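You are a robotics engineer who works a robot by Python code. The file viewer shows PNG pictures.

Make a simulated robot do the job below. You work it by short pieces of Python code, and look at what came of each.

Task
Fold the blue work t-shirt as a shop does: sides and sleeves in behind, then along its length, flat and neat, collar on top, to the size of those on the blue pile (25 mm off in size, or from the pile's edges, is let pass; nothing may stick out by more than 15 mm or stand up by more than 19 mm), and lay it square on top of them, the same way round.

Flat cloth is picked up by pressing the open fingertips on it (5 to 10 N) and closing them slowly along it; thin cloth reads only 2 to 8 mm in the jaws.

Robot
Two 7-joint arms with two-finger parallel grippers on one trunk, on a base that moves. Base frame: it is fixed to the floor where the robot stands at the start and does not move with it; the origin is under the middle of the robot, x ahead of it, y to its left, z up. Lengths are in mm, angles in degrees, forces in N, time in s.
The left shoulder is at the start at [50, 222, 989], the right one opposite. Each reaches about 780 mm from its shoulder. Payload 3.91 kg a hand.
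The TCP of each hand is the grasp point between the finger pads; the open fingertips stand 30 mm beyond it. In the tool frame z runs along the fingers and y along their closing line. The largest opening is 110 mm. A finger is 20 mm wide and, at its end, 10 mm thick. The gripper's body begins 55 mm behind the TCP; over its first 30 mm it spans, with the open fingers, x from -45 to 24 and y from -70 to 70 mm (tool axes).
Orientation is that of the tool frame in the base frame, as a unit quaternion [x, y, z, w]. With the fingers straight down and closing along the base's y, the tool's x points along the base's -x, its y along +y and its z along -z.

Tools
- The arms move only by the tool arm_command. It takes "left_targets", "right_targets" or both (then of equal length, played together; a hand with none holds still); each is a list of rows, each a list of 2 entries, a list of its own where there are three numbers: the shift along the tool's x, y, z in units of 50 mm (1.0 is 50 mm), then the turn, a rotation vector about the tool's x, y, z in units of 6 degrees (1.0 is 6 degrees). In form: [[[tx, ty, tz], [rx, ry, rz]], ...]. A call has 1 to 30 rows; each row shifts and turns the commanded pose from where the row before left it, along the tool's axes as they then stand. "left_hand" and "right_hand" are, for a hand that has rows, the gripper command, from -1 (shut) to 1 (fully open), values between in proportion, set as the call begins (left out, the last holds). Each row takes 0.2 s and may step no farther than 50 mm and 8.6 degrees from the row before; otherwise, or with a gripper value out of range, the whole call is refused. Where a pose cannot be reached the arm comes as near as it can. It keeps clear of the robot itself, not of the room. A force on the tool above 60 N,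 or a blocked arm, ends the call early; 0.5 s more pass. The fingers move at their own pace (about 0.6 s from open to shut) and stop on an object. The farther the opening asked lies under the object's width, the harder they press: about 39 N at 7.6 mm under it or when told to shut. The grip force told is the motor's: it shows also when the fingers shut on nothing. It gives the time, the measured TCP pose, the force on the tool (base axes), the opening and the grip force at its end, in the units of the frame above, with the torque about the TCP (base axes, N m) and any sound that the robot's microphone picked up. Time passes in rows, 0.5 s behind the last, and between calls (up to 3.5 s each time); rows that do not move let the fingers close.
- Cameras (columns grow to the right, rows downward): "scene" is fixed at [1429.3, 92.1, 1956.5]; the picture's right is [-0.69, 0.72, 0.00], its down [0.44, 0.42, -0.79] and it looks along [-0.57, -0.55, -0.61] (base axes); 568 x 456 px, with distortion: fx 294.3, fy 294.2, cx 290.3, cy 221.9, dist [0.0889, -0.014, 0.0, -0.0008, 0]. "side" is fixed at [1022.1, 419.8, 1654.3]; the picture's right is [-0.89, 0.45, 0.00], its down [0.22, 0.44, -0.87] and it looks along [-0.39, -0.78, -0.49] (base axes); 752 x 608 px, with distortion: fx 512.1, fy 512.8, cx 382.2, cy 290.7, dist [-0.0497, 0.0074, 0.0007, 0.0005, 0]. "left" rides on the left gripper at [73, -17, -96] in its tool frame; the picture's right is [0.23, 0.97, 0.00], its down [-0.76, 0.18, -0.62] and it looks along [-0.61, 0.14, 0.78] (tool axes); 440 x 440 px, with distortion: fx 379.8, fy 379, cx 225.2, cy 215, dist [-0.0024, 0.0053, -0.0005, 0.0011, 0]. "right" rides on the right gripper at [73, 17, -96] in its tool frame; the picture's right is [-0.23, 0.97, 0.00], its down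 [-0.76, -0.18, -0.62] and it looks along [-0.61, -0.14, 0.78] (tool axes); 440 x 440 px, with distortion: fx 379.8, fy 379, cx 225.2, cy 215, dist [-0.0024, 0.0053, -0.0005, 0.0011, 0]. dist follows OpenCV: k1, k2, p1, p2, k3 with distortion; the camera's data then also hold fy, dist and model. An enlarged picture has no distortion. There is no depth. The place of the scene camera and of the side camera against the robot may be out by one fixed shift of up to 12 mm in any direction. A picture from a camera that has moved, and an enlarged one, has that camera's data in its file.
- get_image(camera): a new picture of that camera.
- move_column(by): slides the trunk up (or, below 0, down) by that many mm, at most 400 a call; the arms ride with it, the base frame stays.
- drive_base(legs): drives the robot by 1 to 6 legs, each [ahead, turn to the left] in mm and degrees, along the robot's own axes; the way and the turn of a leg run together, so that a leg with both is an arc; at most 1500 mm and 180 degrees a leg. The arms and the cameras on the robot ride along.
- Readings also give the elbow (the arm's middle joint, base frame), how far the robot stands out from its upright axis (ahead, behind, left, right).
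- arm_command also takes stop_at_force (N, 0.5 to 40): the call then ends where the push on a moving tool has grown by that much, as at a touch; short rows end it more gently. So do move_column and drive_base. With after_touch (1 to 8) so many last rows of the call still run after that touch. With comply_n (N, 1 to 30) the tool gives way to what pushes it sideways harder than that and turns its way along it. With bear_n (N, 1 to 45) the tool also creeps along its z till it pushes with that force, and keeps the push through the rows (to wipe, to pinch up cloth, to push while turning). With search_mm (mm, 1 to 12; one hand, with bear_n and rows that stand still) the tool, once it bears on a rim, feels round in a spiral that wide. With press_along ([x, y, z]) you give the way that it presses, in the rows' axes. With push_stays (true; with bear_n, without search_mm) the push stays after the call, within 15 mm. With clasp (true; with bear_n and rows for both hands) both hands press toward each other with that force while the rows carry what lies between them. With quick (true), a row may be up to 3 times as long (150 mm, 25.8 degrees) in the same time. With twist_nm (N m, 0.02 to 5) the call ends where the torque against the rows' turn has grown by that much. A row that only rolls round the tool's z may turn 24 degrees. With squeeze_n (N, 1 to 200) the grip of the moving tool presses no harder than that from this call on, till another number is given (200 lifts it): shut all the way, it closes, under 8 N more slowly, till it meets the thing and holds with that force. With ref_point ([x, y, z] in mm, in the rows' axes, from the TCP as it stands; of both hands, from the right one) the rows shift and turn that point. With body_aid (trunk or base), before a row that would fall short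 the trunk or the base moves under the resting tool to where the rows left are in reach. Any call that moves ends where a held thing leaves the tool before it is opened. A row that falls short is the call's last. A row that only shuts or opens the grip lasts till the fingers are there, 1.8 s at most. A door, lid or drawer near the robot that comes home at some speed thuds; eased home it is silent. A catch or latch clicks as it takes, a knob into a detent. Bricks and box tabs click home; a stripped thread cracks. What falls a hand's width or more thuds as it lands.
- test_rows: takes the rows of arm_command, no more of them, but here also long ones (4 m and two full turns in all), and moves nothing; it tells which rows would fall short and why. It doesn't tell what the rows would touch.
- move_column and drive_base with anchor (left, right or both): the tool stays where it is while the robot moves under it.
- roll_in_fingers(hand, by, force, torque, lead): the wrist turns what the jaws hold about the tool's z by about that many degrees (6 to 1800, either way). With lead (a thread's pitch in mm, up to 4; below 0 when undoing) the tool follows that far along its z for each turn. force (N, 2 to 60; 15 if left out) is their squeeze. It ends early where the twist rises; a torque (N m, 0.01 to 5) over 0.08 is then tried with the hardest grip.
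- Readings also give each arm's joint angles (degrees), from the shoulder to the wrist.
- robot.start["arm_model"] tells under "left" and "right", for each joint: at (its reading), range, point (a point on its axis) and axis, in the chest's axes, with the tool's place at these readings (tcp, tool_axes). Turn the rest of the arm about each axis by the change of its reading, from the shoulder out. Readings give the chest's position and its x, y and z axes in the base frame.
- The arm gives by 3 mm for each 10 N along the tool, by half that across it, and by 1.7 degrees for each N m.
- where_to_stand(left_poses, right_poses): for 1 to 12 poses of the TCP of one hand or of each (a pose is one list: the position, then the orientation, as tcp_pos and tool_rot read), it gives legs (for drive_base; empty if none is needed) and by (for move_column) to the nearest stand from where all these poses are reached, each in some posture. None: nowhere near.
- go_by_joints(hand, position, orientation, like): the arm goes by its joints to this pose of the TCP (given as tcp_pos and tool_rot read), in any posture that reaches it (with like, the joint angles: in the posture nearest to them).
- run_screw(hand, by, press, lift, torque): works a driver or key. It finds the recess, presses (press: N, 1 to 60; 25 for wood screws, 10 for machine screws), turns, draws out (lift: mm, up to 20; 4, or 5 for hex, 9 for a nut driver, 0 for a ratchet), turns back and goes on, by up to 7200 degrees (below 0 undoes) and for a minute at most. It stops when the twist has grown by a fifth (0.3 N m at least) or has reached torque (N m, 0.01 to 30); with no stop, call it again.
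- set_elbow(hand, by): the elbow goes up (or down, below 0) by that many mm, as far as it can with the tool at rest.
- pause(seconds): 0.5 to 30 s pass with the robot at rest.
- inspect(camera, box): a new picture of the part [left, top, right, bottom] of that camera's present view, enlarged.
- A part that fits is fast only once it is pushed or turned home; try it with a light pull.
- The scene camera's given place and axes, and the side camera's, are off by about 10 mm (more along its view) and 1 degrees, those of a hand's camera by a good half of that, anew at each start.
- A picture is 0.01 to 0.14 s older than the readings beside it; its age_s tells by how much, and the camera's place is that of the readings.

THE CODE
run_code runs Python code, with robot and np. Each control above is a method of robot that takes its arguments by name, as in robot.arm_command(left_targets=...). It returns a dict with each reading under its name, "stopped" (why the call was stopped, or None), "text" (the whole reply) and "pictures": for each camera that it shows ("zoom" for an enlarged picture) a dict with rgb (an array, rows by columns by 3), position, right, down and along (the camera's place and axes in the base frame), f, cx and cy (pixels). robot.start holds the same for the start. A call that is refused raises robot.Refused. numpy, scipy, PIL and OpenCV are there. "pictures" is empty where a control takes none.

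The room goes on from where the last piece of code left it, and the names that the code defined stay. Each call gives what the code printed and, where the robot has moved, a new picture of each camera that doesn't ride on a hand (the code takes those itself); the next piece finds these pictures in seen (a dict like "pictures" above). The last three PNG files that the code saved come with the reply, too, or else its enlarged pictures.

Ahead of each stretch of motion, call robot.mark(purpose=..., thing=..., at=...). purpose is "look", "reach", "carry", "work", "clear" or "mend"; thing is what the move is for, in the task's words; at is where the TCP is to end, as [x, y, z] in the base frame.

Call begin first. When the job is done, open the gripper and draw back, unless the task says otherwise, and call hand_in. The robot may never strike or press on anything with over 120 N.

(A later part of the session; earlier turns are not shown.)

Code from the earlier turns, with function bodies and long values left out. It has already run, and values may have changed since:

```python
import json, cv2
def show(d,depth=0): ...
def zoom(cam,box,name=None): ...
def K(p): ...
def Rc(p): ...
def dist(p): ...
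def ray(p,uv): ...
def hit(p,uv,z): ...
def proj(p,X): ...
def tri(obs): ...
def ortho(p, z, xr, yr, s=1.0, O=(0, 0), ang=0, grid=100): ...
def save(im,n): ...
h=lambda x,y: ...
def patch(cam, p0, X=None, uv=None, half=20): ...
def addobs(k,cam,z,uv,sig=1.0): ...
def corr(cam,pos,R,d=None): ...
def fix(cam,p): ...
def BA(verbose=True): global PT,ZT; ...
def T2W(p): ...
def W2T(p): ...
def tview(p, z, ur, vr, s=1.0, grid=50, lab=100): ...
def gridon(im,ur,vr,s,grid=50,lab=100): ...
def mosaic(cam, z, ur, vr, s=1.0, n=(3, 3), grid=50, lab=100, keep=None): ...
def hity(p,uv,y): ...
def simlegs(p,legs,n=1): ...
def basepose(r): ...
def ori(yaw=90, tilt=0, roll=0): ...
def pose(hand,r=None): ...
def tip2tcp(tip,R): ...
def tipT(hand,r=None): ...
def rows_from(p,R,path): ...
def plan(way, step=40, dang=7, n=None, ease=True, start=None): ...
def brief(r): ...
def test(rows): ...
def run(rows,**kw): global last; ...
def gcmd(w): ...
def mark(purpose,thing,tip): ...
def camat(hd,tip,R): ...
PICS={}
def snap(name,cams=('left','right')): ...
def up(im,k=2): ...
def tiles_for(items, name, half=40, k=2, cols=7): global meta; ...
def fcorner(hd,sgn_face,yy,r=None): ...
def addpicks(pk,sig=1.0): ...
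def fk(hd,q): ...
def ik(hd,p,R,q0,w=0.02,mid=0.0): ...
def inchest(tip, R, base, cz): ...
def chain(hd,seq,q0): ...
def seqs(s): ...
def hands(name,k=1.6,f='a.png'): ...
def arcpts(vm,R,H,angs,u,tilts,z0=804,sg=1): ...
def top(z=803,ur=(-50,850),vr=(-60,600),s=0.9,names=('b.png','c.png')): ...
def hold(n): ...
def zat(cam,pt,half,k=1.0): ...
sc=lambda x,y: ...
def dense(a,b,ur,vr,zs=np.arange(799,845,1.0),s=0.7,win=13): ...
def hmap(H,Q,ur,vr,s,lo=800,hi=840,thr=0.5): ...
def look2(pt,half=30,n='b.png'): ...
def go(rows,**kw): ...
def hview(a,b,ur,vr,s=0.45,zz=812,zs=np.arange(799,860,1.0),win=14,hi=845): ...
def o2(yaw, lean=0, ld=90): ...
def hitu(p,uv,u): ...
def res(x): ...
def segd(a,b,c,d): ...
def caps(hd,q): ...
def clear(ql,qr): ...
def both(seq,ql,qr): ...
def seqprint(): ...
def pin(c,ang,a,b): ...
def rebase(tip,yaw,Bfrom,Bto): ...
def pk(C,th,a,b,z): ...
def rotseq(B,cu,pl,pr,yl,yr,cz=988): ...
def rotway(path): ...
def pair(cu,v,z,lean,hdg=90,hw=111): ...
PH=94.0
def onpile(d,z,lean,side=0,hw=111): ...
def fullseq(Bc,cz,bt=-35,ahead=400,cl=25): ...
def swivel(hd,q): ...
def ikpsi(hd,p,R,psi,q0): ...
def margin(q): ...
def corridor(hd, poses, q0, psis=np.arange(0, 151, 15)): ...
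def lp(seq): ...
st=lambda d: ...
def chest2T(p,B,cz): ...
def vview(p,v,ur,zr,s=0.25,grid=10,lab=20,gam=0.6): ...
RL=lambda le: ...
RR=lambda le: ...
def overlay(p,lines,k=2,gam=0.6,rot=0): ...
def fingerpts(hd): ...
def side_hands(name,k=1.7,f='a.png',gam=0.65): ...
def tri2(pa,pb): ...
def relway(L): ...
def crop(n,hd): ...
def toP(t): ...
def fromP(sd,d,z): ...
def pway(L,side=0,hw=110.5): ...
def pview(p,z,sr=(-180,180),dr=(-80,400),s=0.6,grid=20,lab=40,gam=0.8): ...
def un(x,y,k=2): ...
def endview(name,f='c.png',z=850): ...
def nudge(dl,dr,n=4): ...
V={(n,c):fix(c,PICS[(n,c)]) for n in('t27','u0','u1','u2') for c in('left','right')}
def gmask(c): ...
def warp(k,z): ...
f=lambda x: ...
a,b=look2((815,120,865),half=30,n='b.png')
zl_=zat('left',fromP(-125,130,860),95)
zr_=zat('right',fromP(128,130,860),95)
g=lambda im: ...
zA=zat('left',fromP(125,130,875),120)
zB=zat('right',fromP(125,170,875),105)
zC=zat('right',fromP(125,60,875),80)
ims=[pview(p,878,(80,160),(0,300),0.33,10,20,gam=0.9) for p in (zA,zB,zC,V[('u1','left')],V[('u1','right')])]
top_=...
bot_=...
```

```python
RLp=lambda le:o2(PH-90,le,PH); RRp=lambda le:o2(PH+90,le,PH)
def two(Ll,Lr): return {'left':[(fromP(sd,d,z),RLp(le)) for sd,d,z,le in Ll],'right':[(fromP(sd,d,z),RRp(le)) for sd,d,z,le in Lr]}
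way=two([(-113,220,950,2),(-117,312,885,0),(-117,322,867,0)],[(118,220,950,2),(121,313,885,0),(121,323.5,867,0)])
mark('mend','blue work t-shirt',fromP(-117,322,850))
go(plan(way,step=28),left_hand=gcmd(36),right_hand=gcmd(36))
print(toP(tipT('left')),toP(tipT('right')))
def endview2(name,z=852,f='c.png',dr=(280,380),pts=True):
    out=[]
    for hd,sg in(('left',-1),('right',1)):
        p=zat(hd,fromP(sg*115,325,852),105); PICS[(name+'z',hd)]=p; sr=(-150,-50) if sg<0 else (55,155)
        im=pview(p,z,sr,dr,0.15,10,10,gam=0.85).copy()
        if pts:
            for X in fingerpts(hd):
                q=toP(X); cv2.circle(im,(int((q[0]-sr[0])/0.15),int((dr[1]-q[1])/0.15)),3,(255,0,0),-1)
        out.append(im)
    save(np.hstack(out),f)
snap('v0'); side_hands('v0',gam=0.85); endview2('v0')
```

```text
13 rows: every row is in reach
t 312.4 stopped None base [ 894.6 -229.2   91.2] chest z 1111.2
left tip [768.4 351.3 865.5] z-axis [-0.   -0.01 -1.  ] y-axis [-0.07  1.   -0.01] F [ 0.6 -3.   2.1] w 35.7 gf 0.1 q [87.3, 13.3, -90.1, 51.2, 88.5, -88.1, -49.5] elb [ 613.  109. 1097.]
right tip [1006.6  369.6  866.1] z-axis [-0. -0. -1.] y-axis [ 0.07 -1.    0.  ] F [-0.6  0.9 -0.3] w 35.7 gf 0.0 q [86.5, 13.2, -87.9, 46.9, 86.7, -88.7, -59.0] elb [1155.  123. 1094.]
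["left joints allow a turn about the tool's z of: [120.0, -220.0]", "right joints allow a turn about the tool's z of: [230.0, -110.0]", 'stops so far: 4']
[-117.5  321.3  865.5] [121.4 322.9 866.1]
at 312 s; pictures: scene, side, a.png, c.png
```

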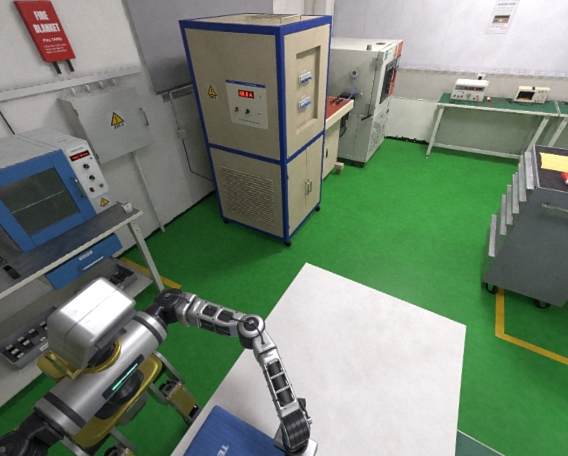

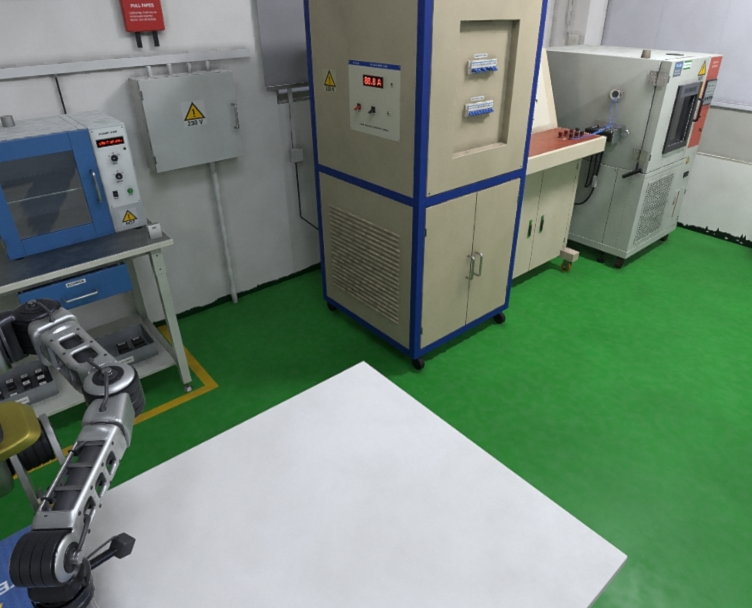

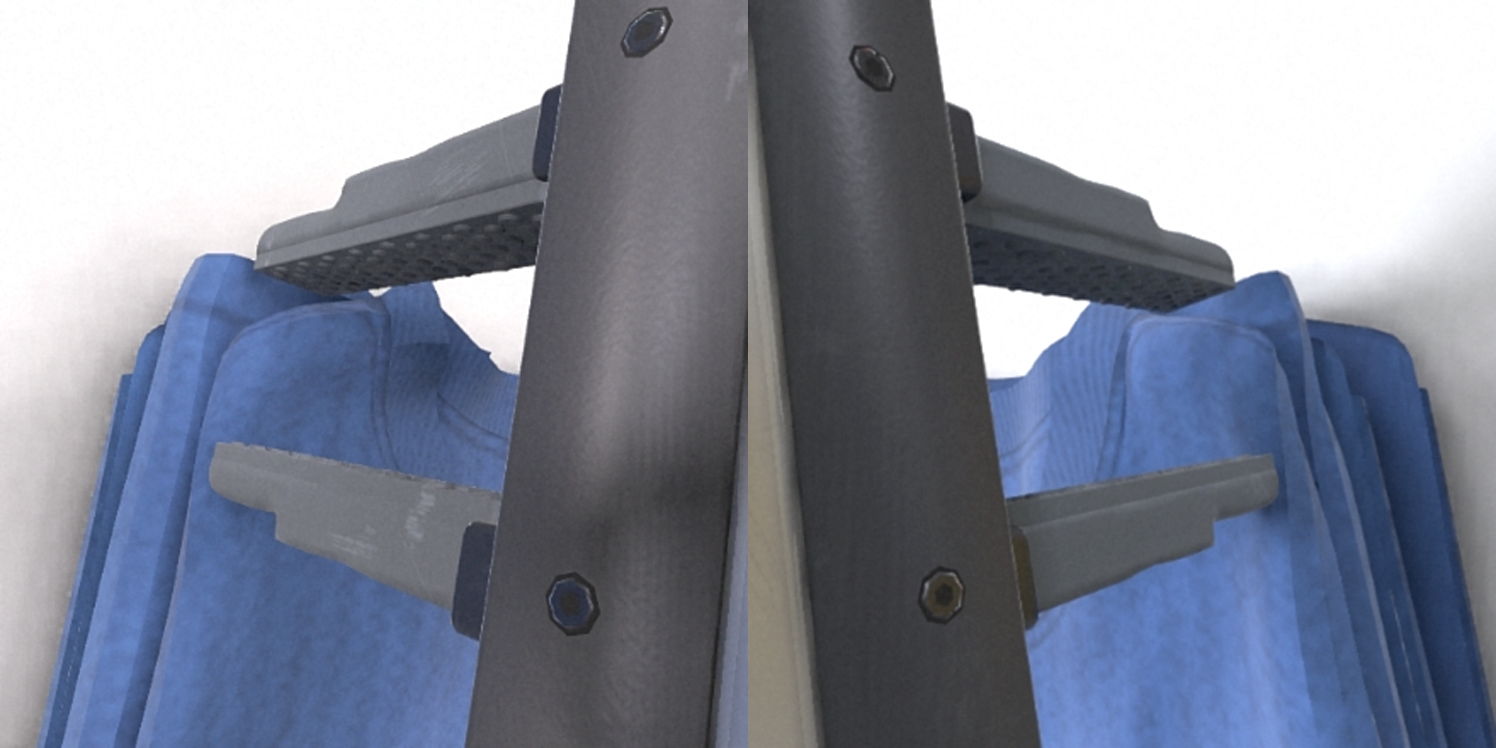

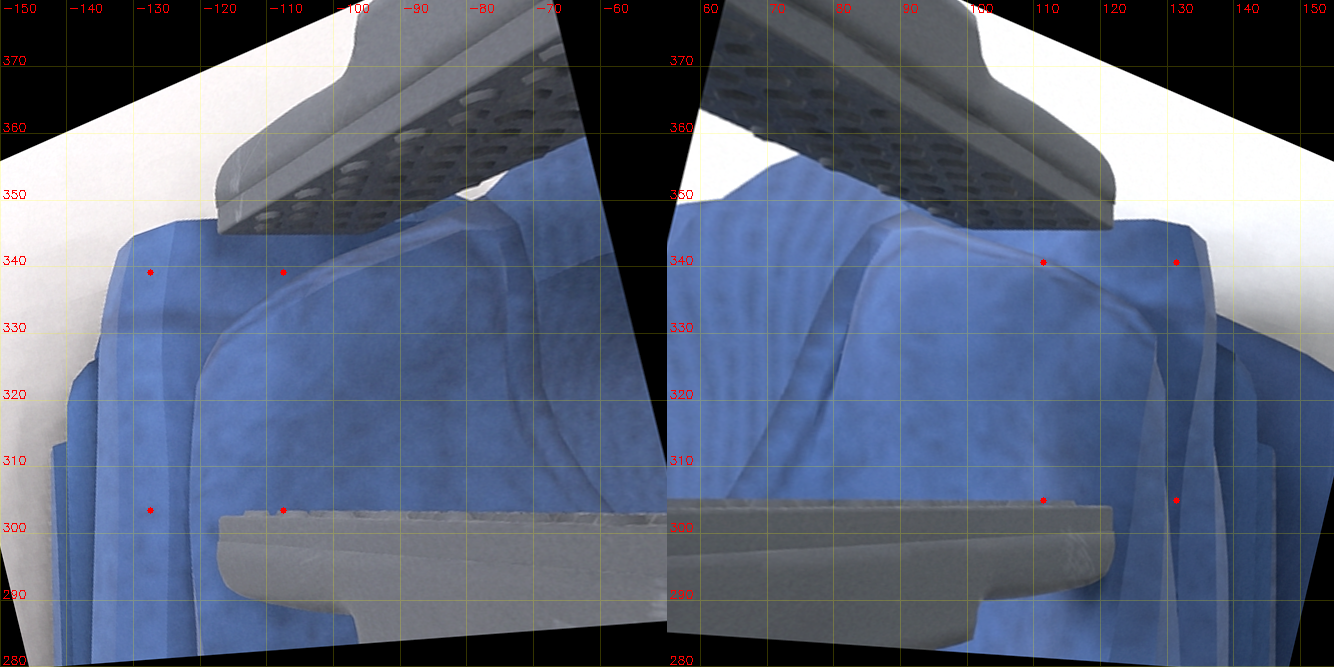

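```python
go(plan(two([(-117,321.5,850,0)],[(121,323.3,850,0)]),n=4))
snap('v1')
rows=plan(two([(-117,308.5,850,0)],[(121,310.3,850,0)]),n=8,ease=False); rows={h:hold(1)+r+hold(3) for h,r in rows.items()}
run(rows,left_hand=-1,right_hand=-1,squeeze_n=7.5)
print(toP(tipT('left')),toP(tipT('right')))
snap('v2'); side_hands('v1',gam=0.85,f='b.png'); side_hands('v2',gam=0.85); endview2('v2')
```

```text
4 rows: every row is in reach
t 313.5 stopped None base [ 894.6 -229.2   91.2] chest z 1111.2
left tip [768.  351.3 850.4] z-axis [-0.   -0.01 -1.  ] y-axis [-0.07  1.   -0.01] F [ 2.1 -2.3  3. ] w 35.7 gf 0.0 q [85.8, 13.2, -90.3, 50.8, 87.7, -86.7, -49.6] elb [ 614.  109. 1089.]
right tip [1006.3  370.8  851. ] z-axis [-0.  0. -1.] y-axis [ 0.07 -1.   -0.  ] F [0.1 1.4 2.1] w 35.7 gf 0.1 q [85.0, 12.7, -88.0, 45.8, 85.9, -87.2, -59.4] elb [1153.  122. 1086.]
["left joints allow a turn about the tool's z of: [120.0, -220.0]", "right joints allow a turn about the tool's z of: [230.0, -110.0]", 'stops so far: 4']
t 318.4 stopped None base [ 894.6 -229.2   91.2] chest z 1111.2
left tip [770.3 339.5 850.1] z-axis [-0.    0.01 -1.  ] y-axis [-0.07  1.    0.01] F [-1.9  1.3  3.4] w 3.5 gf 4.7 q [85.5, 16.0, -90.1, 57.6, 86.8, -86.3, -45.8] elb [ 600.  106. 1088.]
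right tip [1007.   357.1  850. ] z-axis [-0.  0. -1.] y-axis [ 0.07 -1.   -0.  ] F [-0.8  0.8  0.4] w 4.1 gf 7.7 q [84.5, 16.3, -87.7, 53.5, 85.4, -87.3, -55.4] elb [1171.  119. 1084.]
["left joints allow a turn about the tool's z of: [120.0, -220.0]", "right joints allow a turn about the tool's z of: [230.0, -110.0]", 'stops so far: 4']
[-116.5  309.4  850.1] [120.9 310.4 850. ]
at 318 s; pictures: scene, side, b.png, a.png, c.png
```

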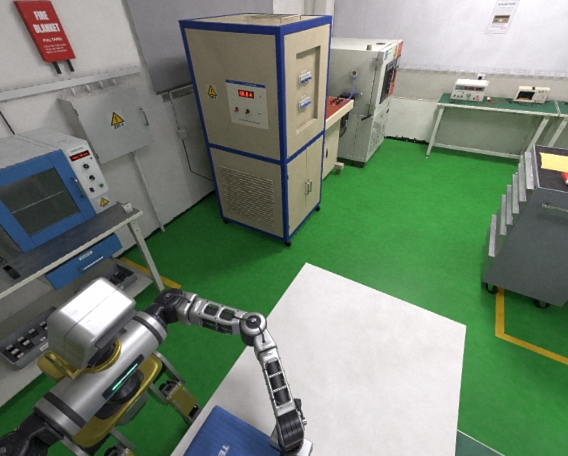

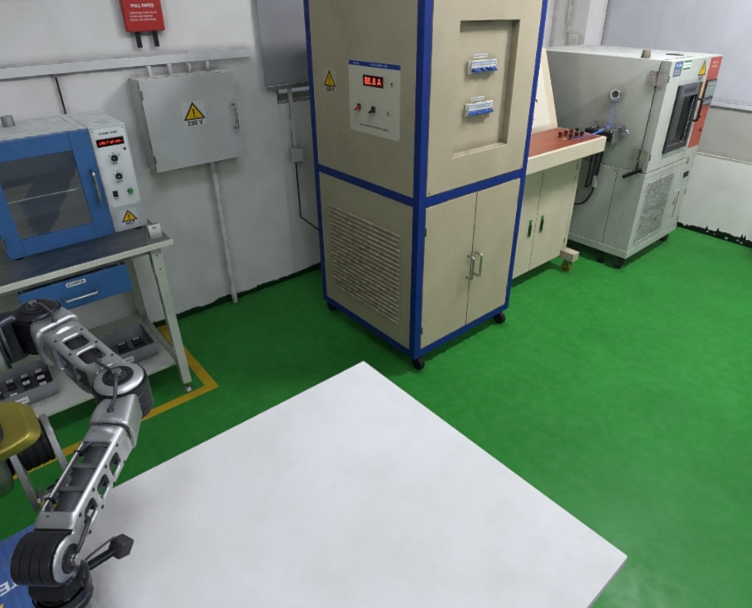

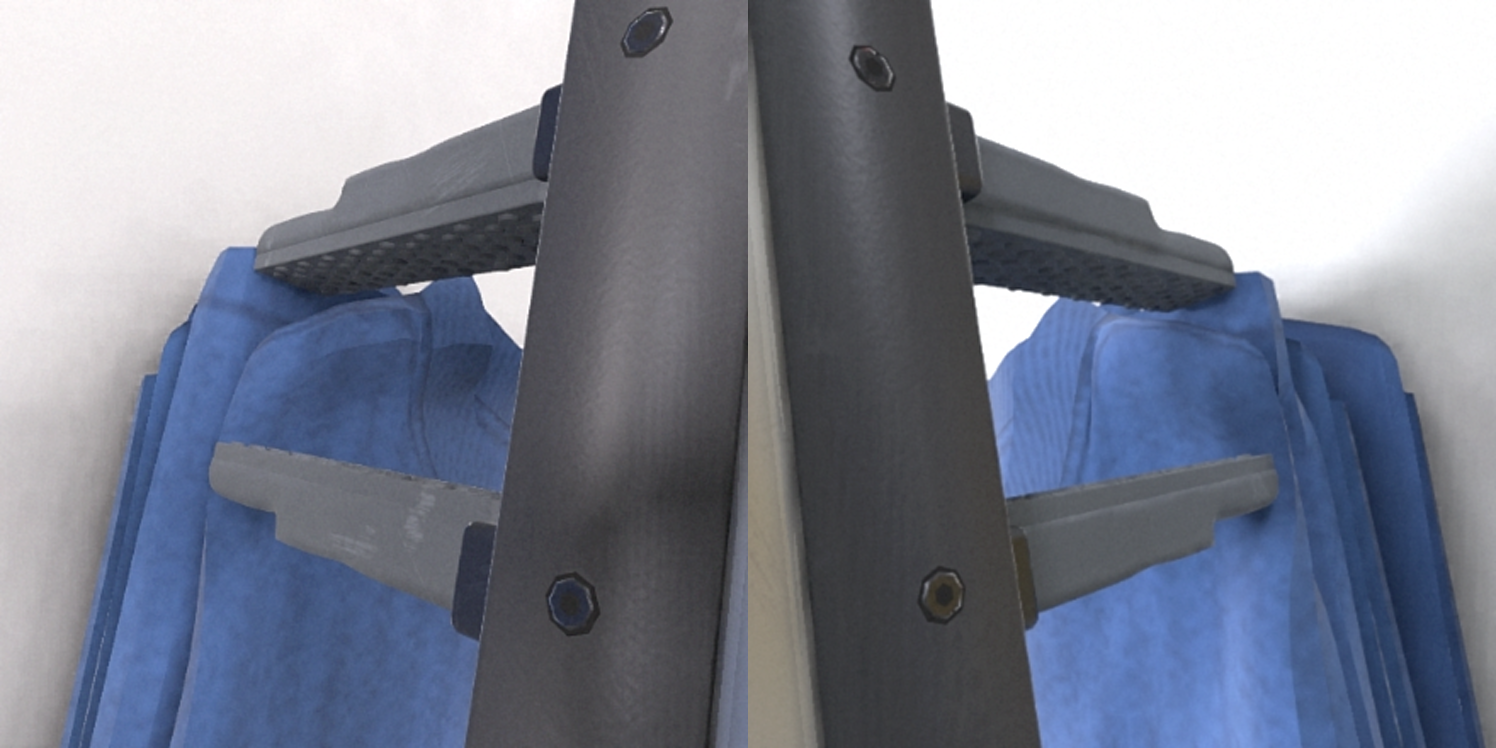

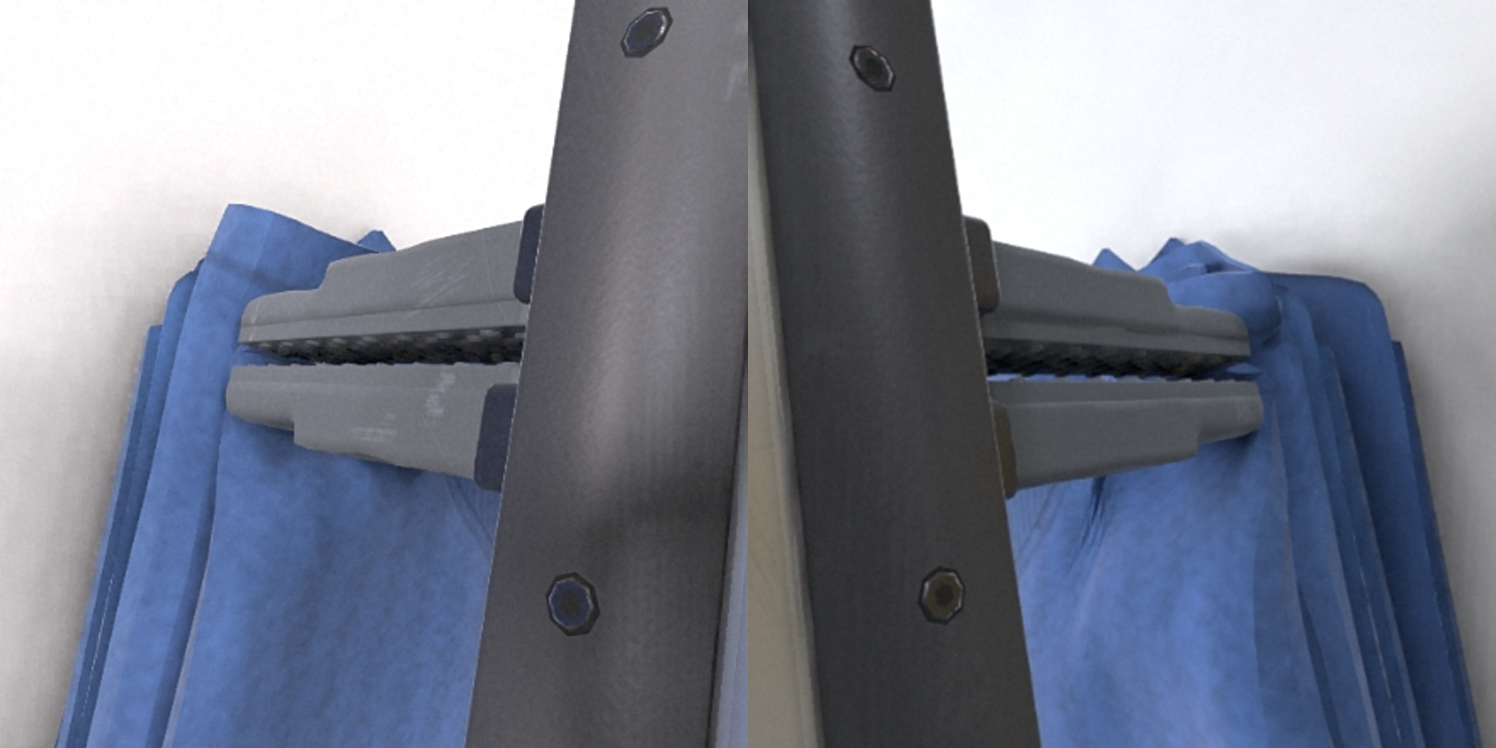

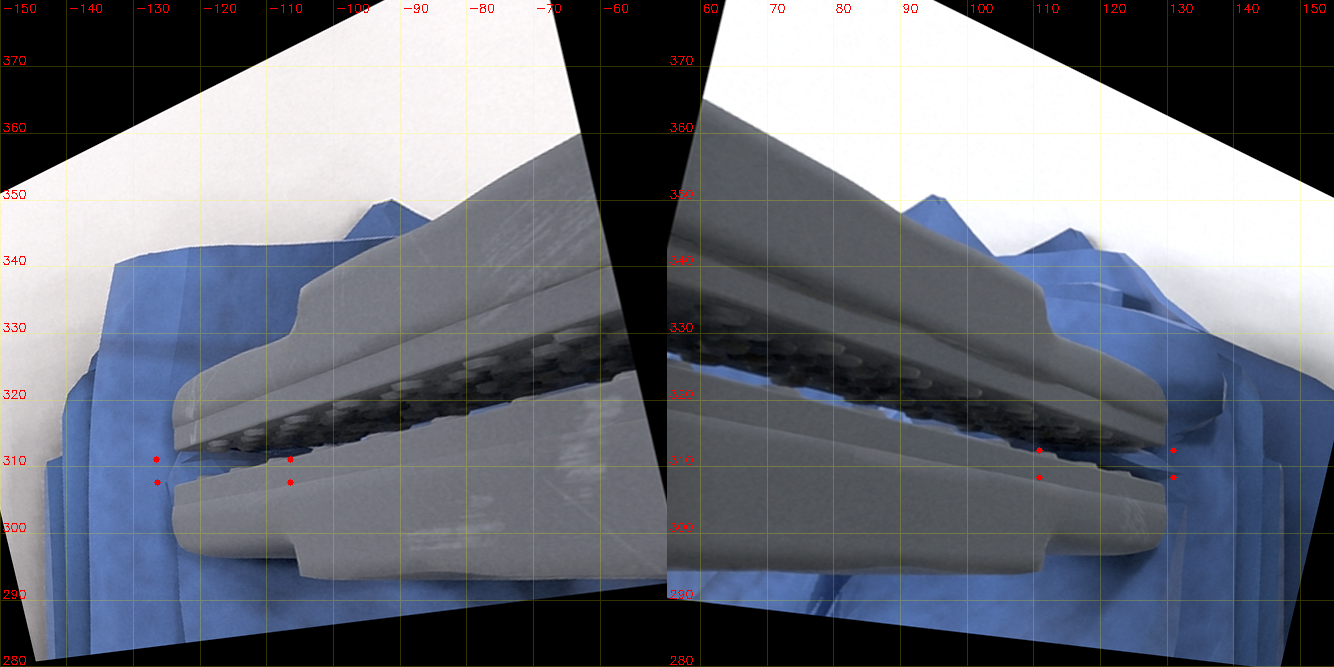

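```python
a=zat('scene',(850,80,850),55); save(pview(a,850,(-180,60),(-60,160),0.4),'b.png')
p=zat('right',fromP(120,325,852),55); q=zat('left',fromP(-117,320,852),55)
save(np.hstack([up(np.ascontiguousarray(np.rot90(g(q['rgb']),1)),1.7),up(np.ascontiguousarray(np.rot90(g(p['rgb']),3)),1.7)]),'a.png')
```

```text
at 318 s; pictures: b.png, a.png
```

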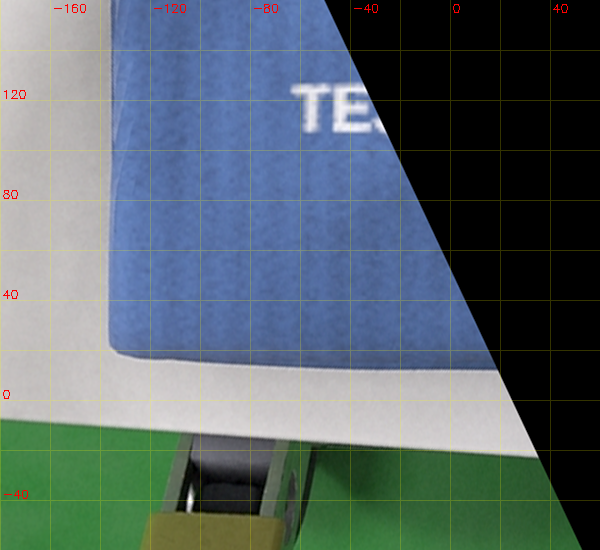

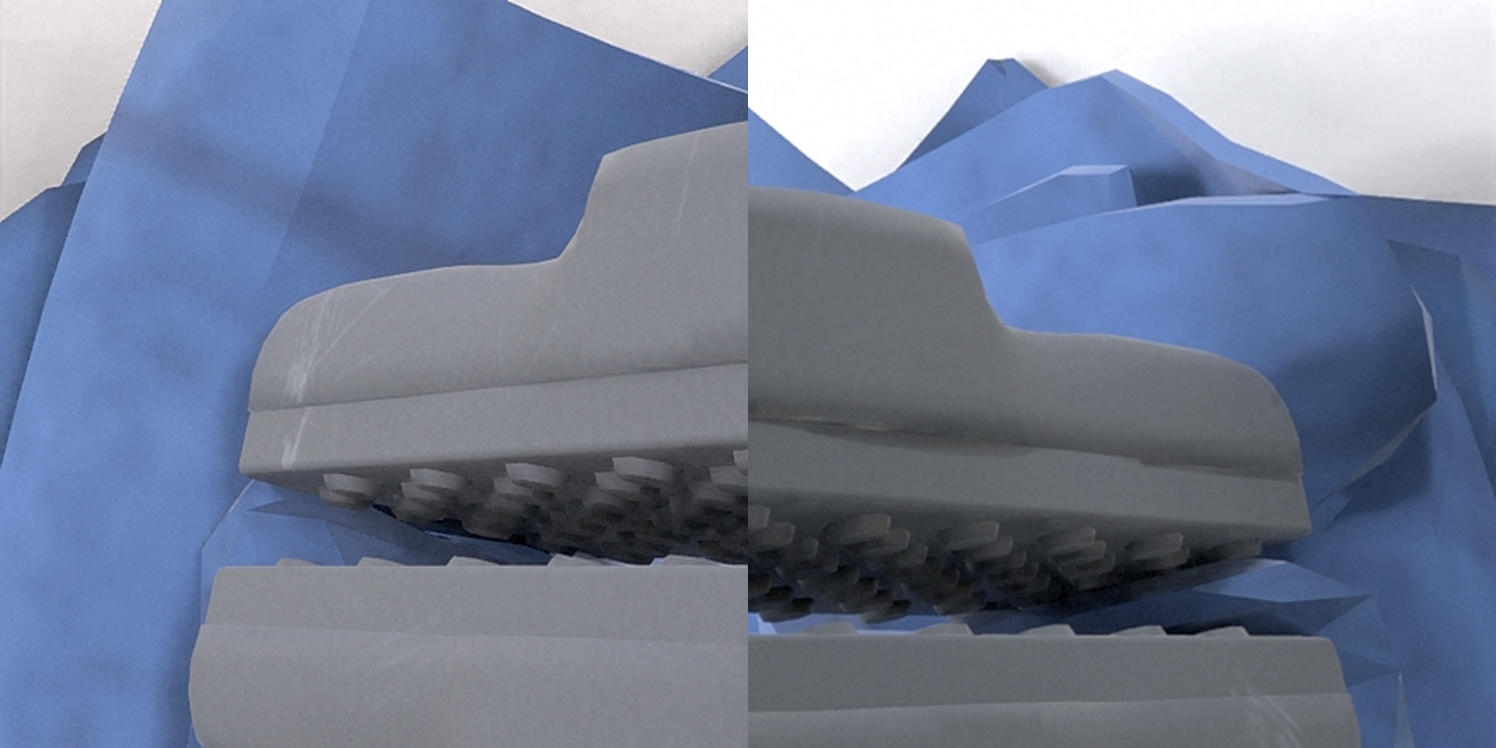

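```python
rows=plan(two([(-117,310,855,0),(-117.5,318.5,857,0)],[(121,311,855,0),(121,318.5,857,0)]),n=7,ease=False); rows={h:hold(1)+r for h,r in rows.items()}
mark('mend','blue work t-shirt',fromP(-117,318,857))
run(rows,left_hand=-1,right_hand=-1,squeeze_n=16)
print(toP(tipT('left')),toP(tipT('right')))
snap('v3'); side_hands('v3',gam=0.85); endview2('v3')
a=zat('scene',(850,80,850),55); save(pview(a,850,(-180,60),(-60,160),0.4),'b.png')
```

```text
t 320.3 stopped None base [ 894.6 -229.3   91.2] chest z 1114.7
left tip [768.3 348.1 856.5] z-axis [ 0.  0. -1.] y-axis [-0.07  1.    0.  ] F [ 0.2 -5.   0.9] w 2.9 gf 17.3 q [86.2, 14.5, -90.8, 53.7, 87.9, -86.3, -48.1] elb [ 608.  108. 1095.]
right tip [1005.8  365.   856.4] z-axis [-0.   -0.01 -1.  ] y-axis [ 0.07 -1.    0.01] F [ 0.2 -0.5  0.1] w 3.8 gf 14.2 q [85.3, 13.9, -88.5, 48.5, 86.5, -87.6, -57.9] elb [1159.  122. 1091.]
["left joints allow a turn about the tool's z of: [120.0, -220.0]", "right joints allow a turn about the tool's z of: [230.0, -110.0]", 'stops so far: 4']
[-117.8  318.1  856.5] [120.3 318.4 856.4]
at 320 s; pictures: scene, side, a.png, c.png, b.png
```

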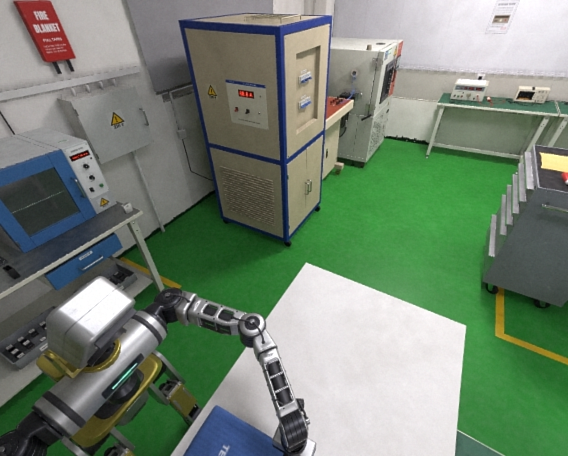

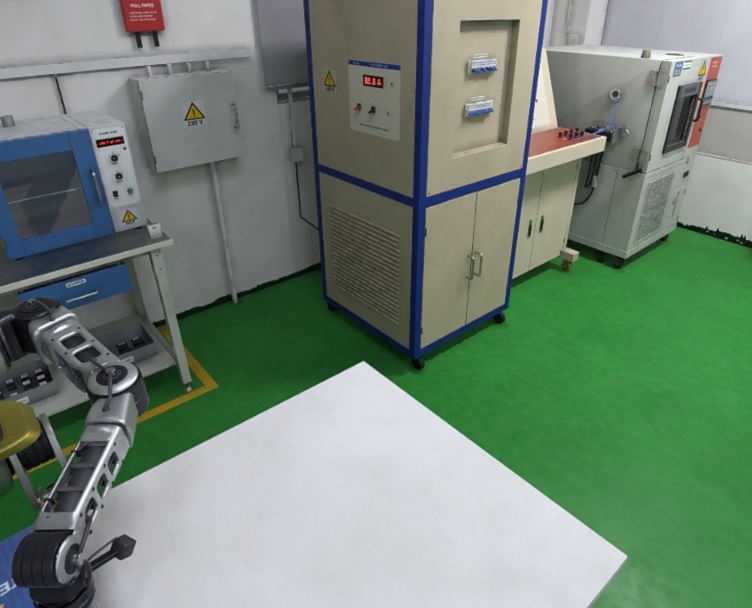

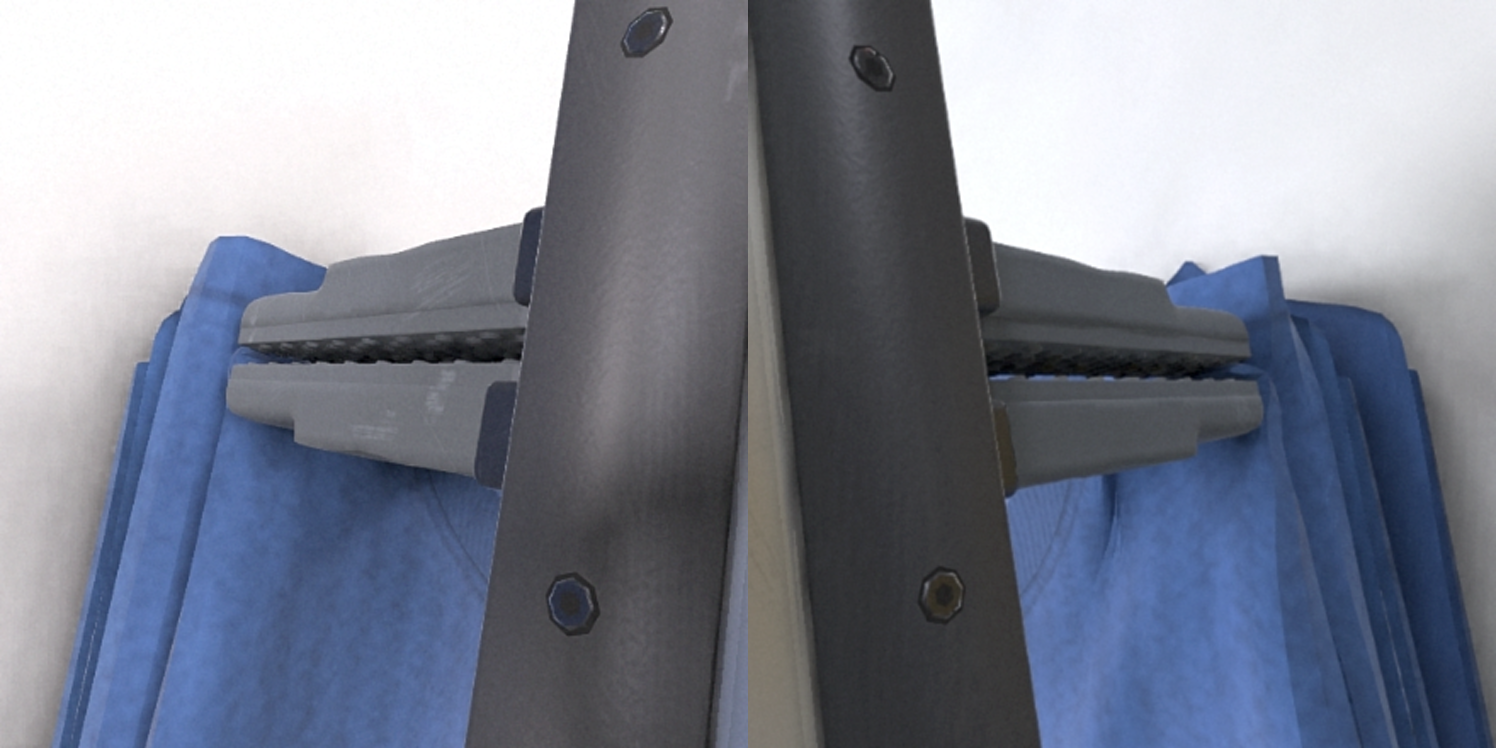

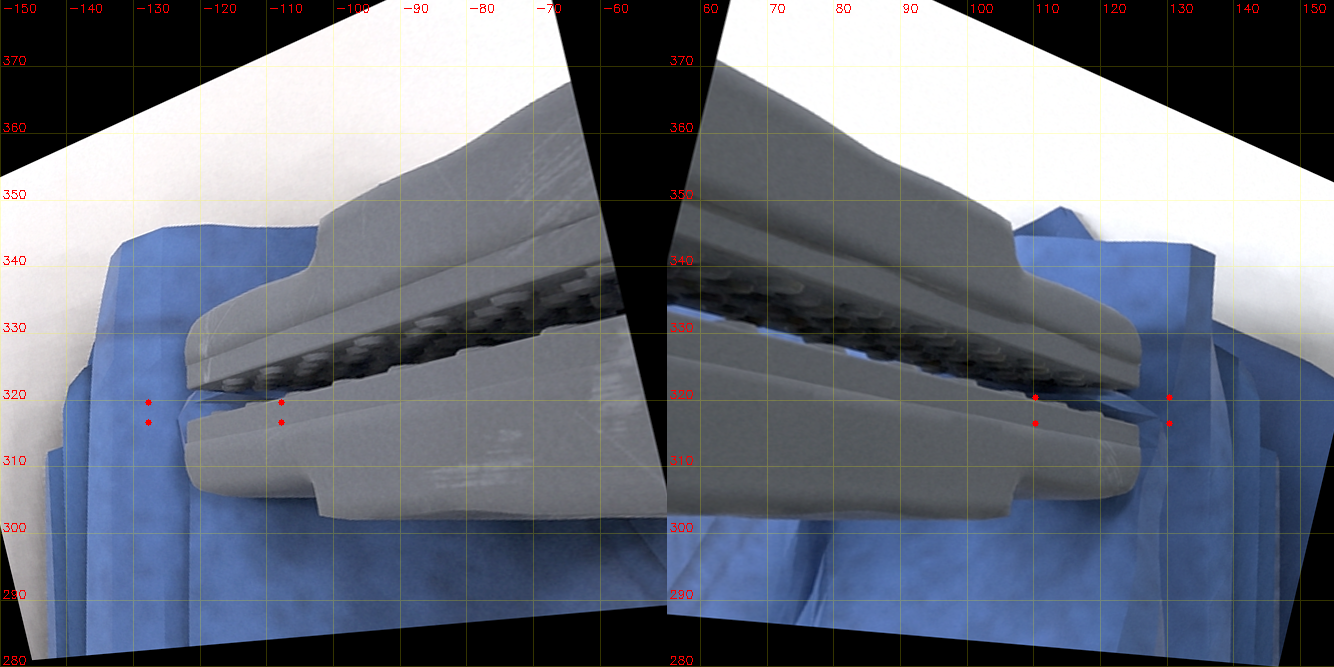

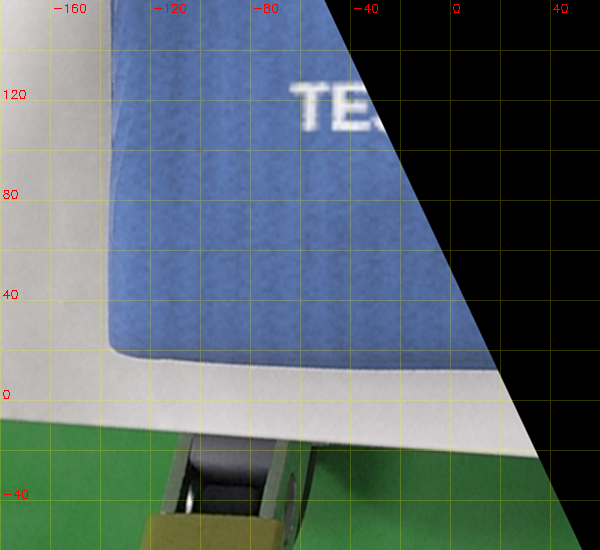

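```python
rows=plan(two([(-119,330.5,858,0)],[(121,330.5,858,0)]),n=6,ease=False)
run(rows)
print(toP(tipT('left')),toP(tipT('right')))
snap('v4'); side_hands('v4',gam=0.85); endview2('v4')
a=zat('scene',(850,80,850),55); save(pview(a,850,(-180,60),(-60,160),0.4),'b.png')
```

```text
t 322.0 stopped None base [ 894.6 -229.2   91.2] chest z 1114.7
left tip [767.1 360.3 857.4] z-axis [ 0.01 -0.   -1.  ] y-axis [-0.07  1.   -0.  ] F [ 0.1 -3.8 -0.8] w 2.9 gf 16.7 q [86.1, 11.5, -90.2, 46.6, 88.2, -86.7, -52.3] elb [ 623.  111. 1095.]
right tip [1006.3  377.5  858.6] z-axis [ 0.    0.01 -1.  ] y-axis [ 0.07 -1.   -0.01] F [ 0.2 -0.9  0. ] w 3.8 gf 14.6 q [85.6, 11.2, -88.2, 42.7, 86.1, -87.3, -61.0] elb [1145.  124. 1093.]
["left joints allow a turn about the tool's z of: [120.0, -220.0]", "right joints allow a turn about the tool's z of: [230.0, -110.0]", 'stops so far: 4']
[-118.2  330.3  857.4] [121.7 330.8 858.6]
at 322 s; pictures: scene, side, a.png, c.png, b.png
```

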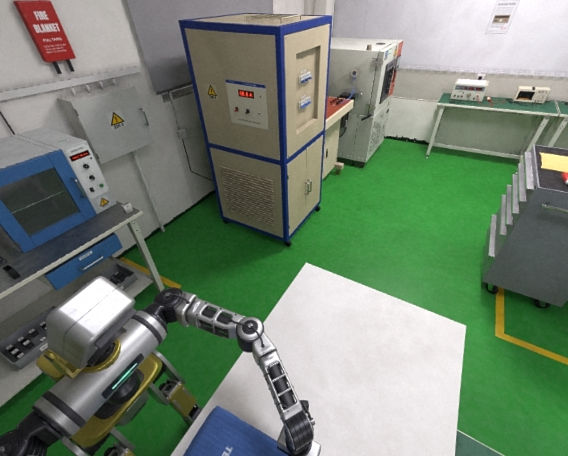

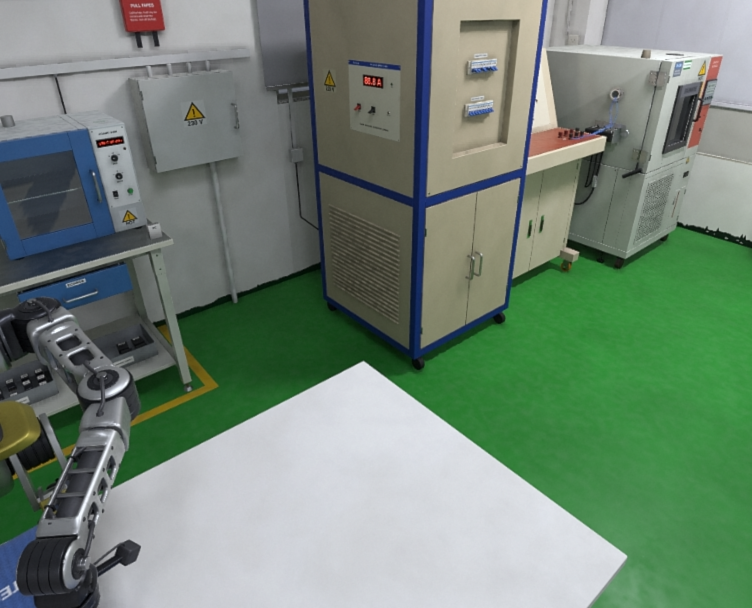

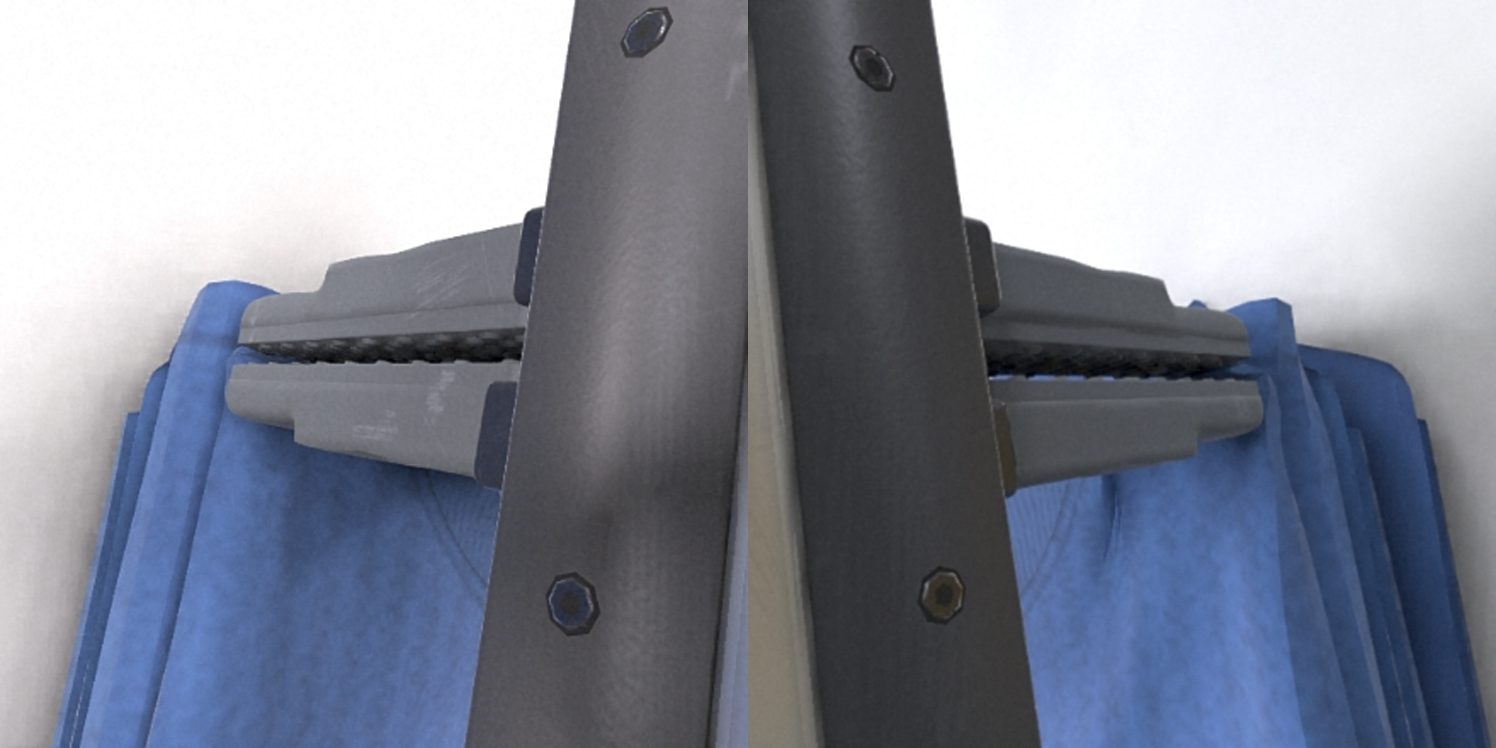

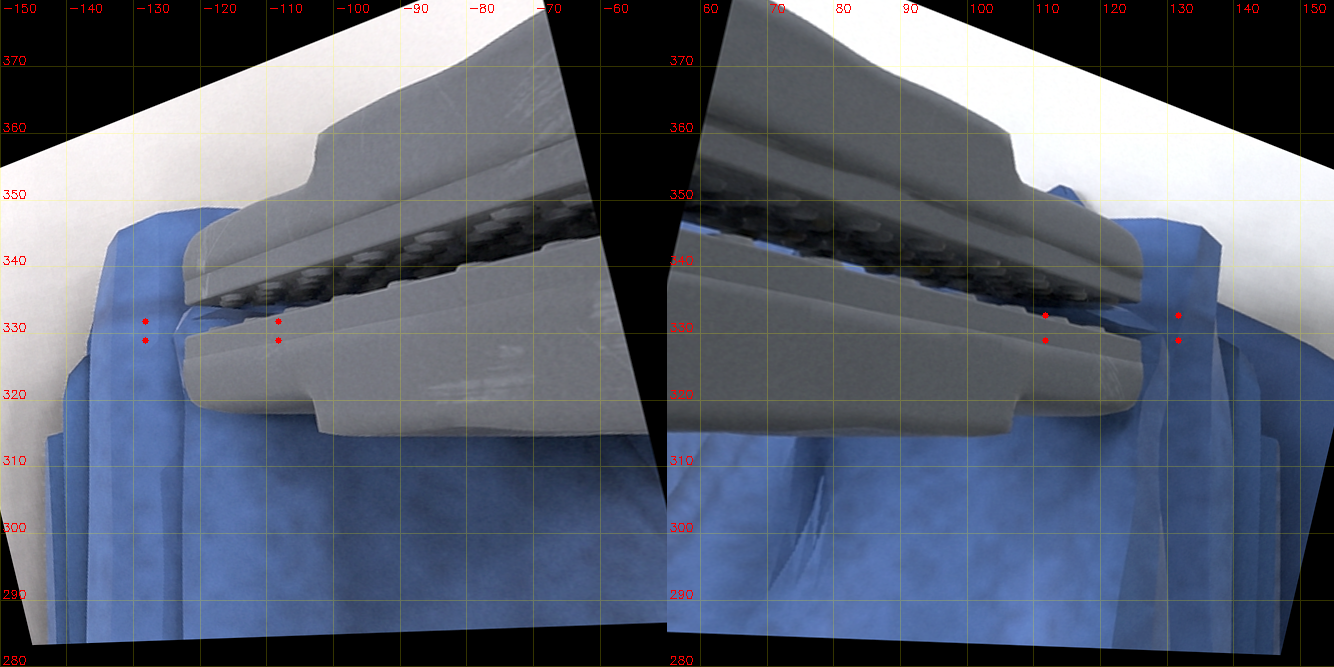

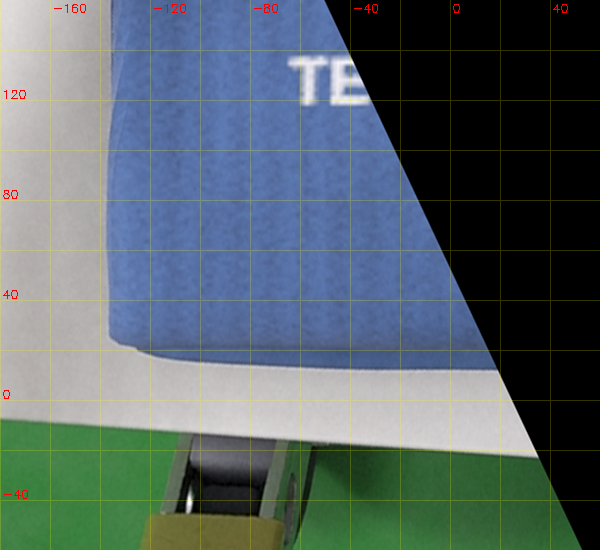

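```python
import inspect as _i
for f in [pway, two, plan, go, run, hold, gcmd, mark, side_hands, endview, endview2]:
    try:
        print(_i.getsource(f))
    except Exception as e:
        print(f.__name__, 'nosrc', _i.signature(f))
print(toP(tipT('left')), toP(tipT('right')))
side_hands('pre_release')
```

```text
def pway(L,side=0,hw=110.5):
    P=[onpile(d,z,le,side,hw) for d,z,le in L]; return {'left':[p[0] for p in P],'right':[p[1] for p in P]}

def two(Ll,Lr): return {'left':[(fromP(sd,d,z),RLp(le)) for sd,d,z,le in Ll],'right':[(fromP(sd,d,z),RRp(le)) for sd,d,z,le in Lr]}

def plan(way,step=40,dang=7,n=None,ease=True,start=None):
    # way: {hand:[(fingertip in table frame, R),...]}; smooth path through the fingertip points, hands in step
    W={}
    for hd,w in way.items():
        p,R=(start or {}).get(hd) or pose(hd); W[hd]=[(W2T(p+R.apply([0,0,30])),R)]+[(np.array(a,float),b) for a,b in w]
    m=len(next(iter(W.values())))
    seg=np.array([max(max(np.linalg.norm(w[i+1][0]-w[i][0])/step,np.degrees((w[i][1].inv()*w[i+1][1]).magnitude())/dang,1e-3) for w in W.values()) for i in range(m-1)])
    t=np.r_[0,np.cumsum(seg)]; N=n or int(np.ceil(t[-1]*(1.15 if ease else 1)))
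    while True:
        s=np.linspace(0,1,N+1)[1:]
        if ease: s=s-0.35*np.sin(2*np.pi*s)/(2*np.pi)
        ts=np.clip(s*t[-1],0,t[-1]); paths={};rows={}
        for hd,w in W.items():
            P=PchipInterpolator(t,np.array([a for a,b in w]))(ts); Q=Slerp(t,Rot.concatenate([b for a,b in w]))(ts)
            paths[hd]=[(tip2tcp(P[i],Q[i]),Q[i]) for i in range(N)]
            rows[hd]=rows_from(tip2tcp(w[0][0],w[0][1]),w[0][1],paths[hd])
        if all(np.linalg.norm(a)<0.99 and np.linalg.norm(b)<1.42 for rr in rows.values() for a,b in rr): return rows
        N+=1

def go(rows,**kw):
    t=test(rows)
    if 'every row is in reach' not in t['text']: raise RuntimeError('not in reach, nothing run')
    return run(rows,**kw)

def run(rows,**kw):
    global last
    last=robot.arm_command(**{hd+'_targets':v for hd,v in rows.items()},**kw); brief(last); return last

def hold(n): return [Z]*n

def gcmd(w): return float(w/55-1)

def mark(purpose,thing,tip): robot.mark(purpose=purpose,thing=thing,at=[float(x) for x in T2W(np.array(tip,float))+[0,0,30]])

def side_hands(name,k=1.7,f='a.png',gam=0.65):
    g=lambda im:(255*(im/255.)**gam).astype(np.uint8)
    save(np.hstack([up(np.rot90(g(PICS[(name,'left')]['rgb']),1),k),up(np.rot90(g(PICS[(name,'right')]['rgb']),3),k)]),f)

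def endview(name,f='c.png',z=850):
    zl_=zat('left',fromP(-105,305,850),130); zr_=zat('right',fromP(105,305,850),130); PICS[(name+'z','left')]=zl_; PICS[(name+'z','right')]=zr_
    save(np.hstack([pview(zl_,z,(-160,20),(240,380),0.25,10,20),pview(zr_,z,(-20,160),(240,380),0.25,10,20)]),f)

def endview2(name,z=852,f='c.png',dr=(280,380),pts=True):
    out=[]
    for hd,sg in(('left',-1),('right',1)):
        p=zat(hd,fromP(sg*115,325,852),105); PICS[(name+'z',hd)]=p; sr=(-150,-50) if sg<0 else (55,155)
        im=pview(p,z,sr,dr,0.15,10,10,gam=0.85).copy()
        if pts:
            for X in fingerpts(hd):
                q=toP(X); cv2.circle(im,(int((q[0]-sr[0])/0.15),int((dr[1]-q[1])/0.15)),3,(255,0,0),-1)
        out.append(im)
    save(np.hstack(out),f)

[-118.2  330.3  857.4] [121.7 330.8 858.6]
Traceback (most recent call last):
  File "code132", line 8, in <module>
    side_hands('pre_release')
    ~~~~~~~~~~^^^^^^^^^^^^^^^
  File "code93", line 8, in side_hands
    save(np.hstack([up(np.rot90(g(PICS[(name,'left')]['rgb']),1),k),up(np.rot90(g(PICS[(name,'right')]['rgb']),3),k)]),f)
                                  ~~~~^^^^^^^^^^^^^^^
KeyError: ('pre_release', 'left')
at 322 s; pictures: none, as the robot has not moved
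```

```python
snap('pre_release'); side_hands('pre_release',gam=0.85)
endview2('pre_release')
a=zat('scene',(850,80,850),55); save(pview(a,850,(-180,180),(-60,400),0.6),'b.png')
```

```text
at 322 s; pictures: a.png, c.png, b.png
```

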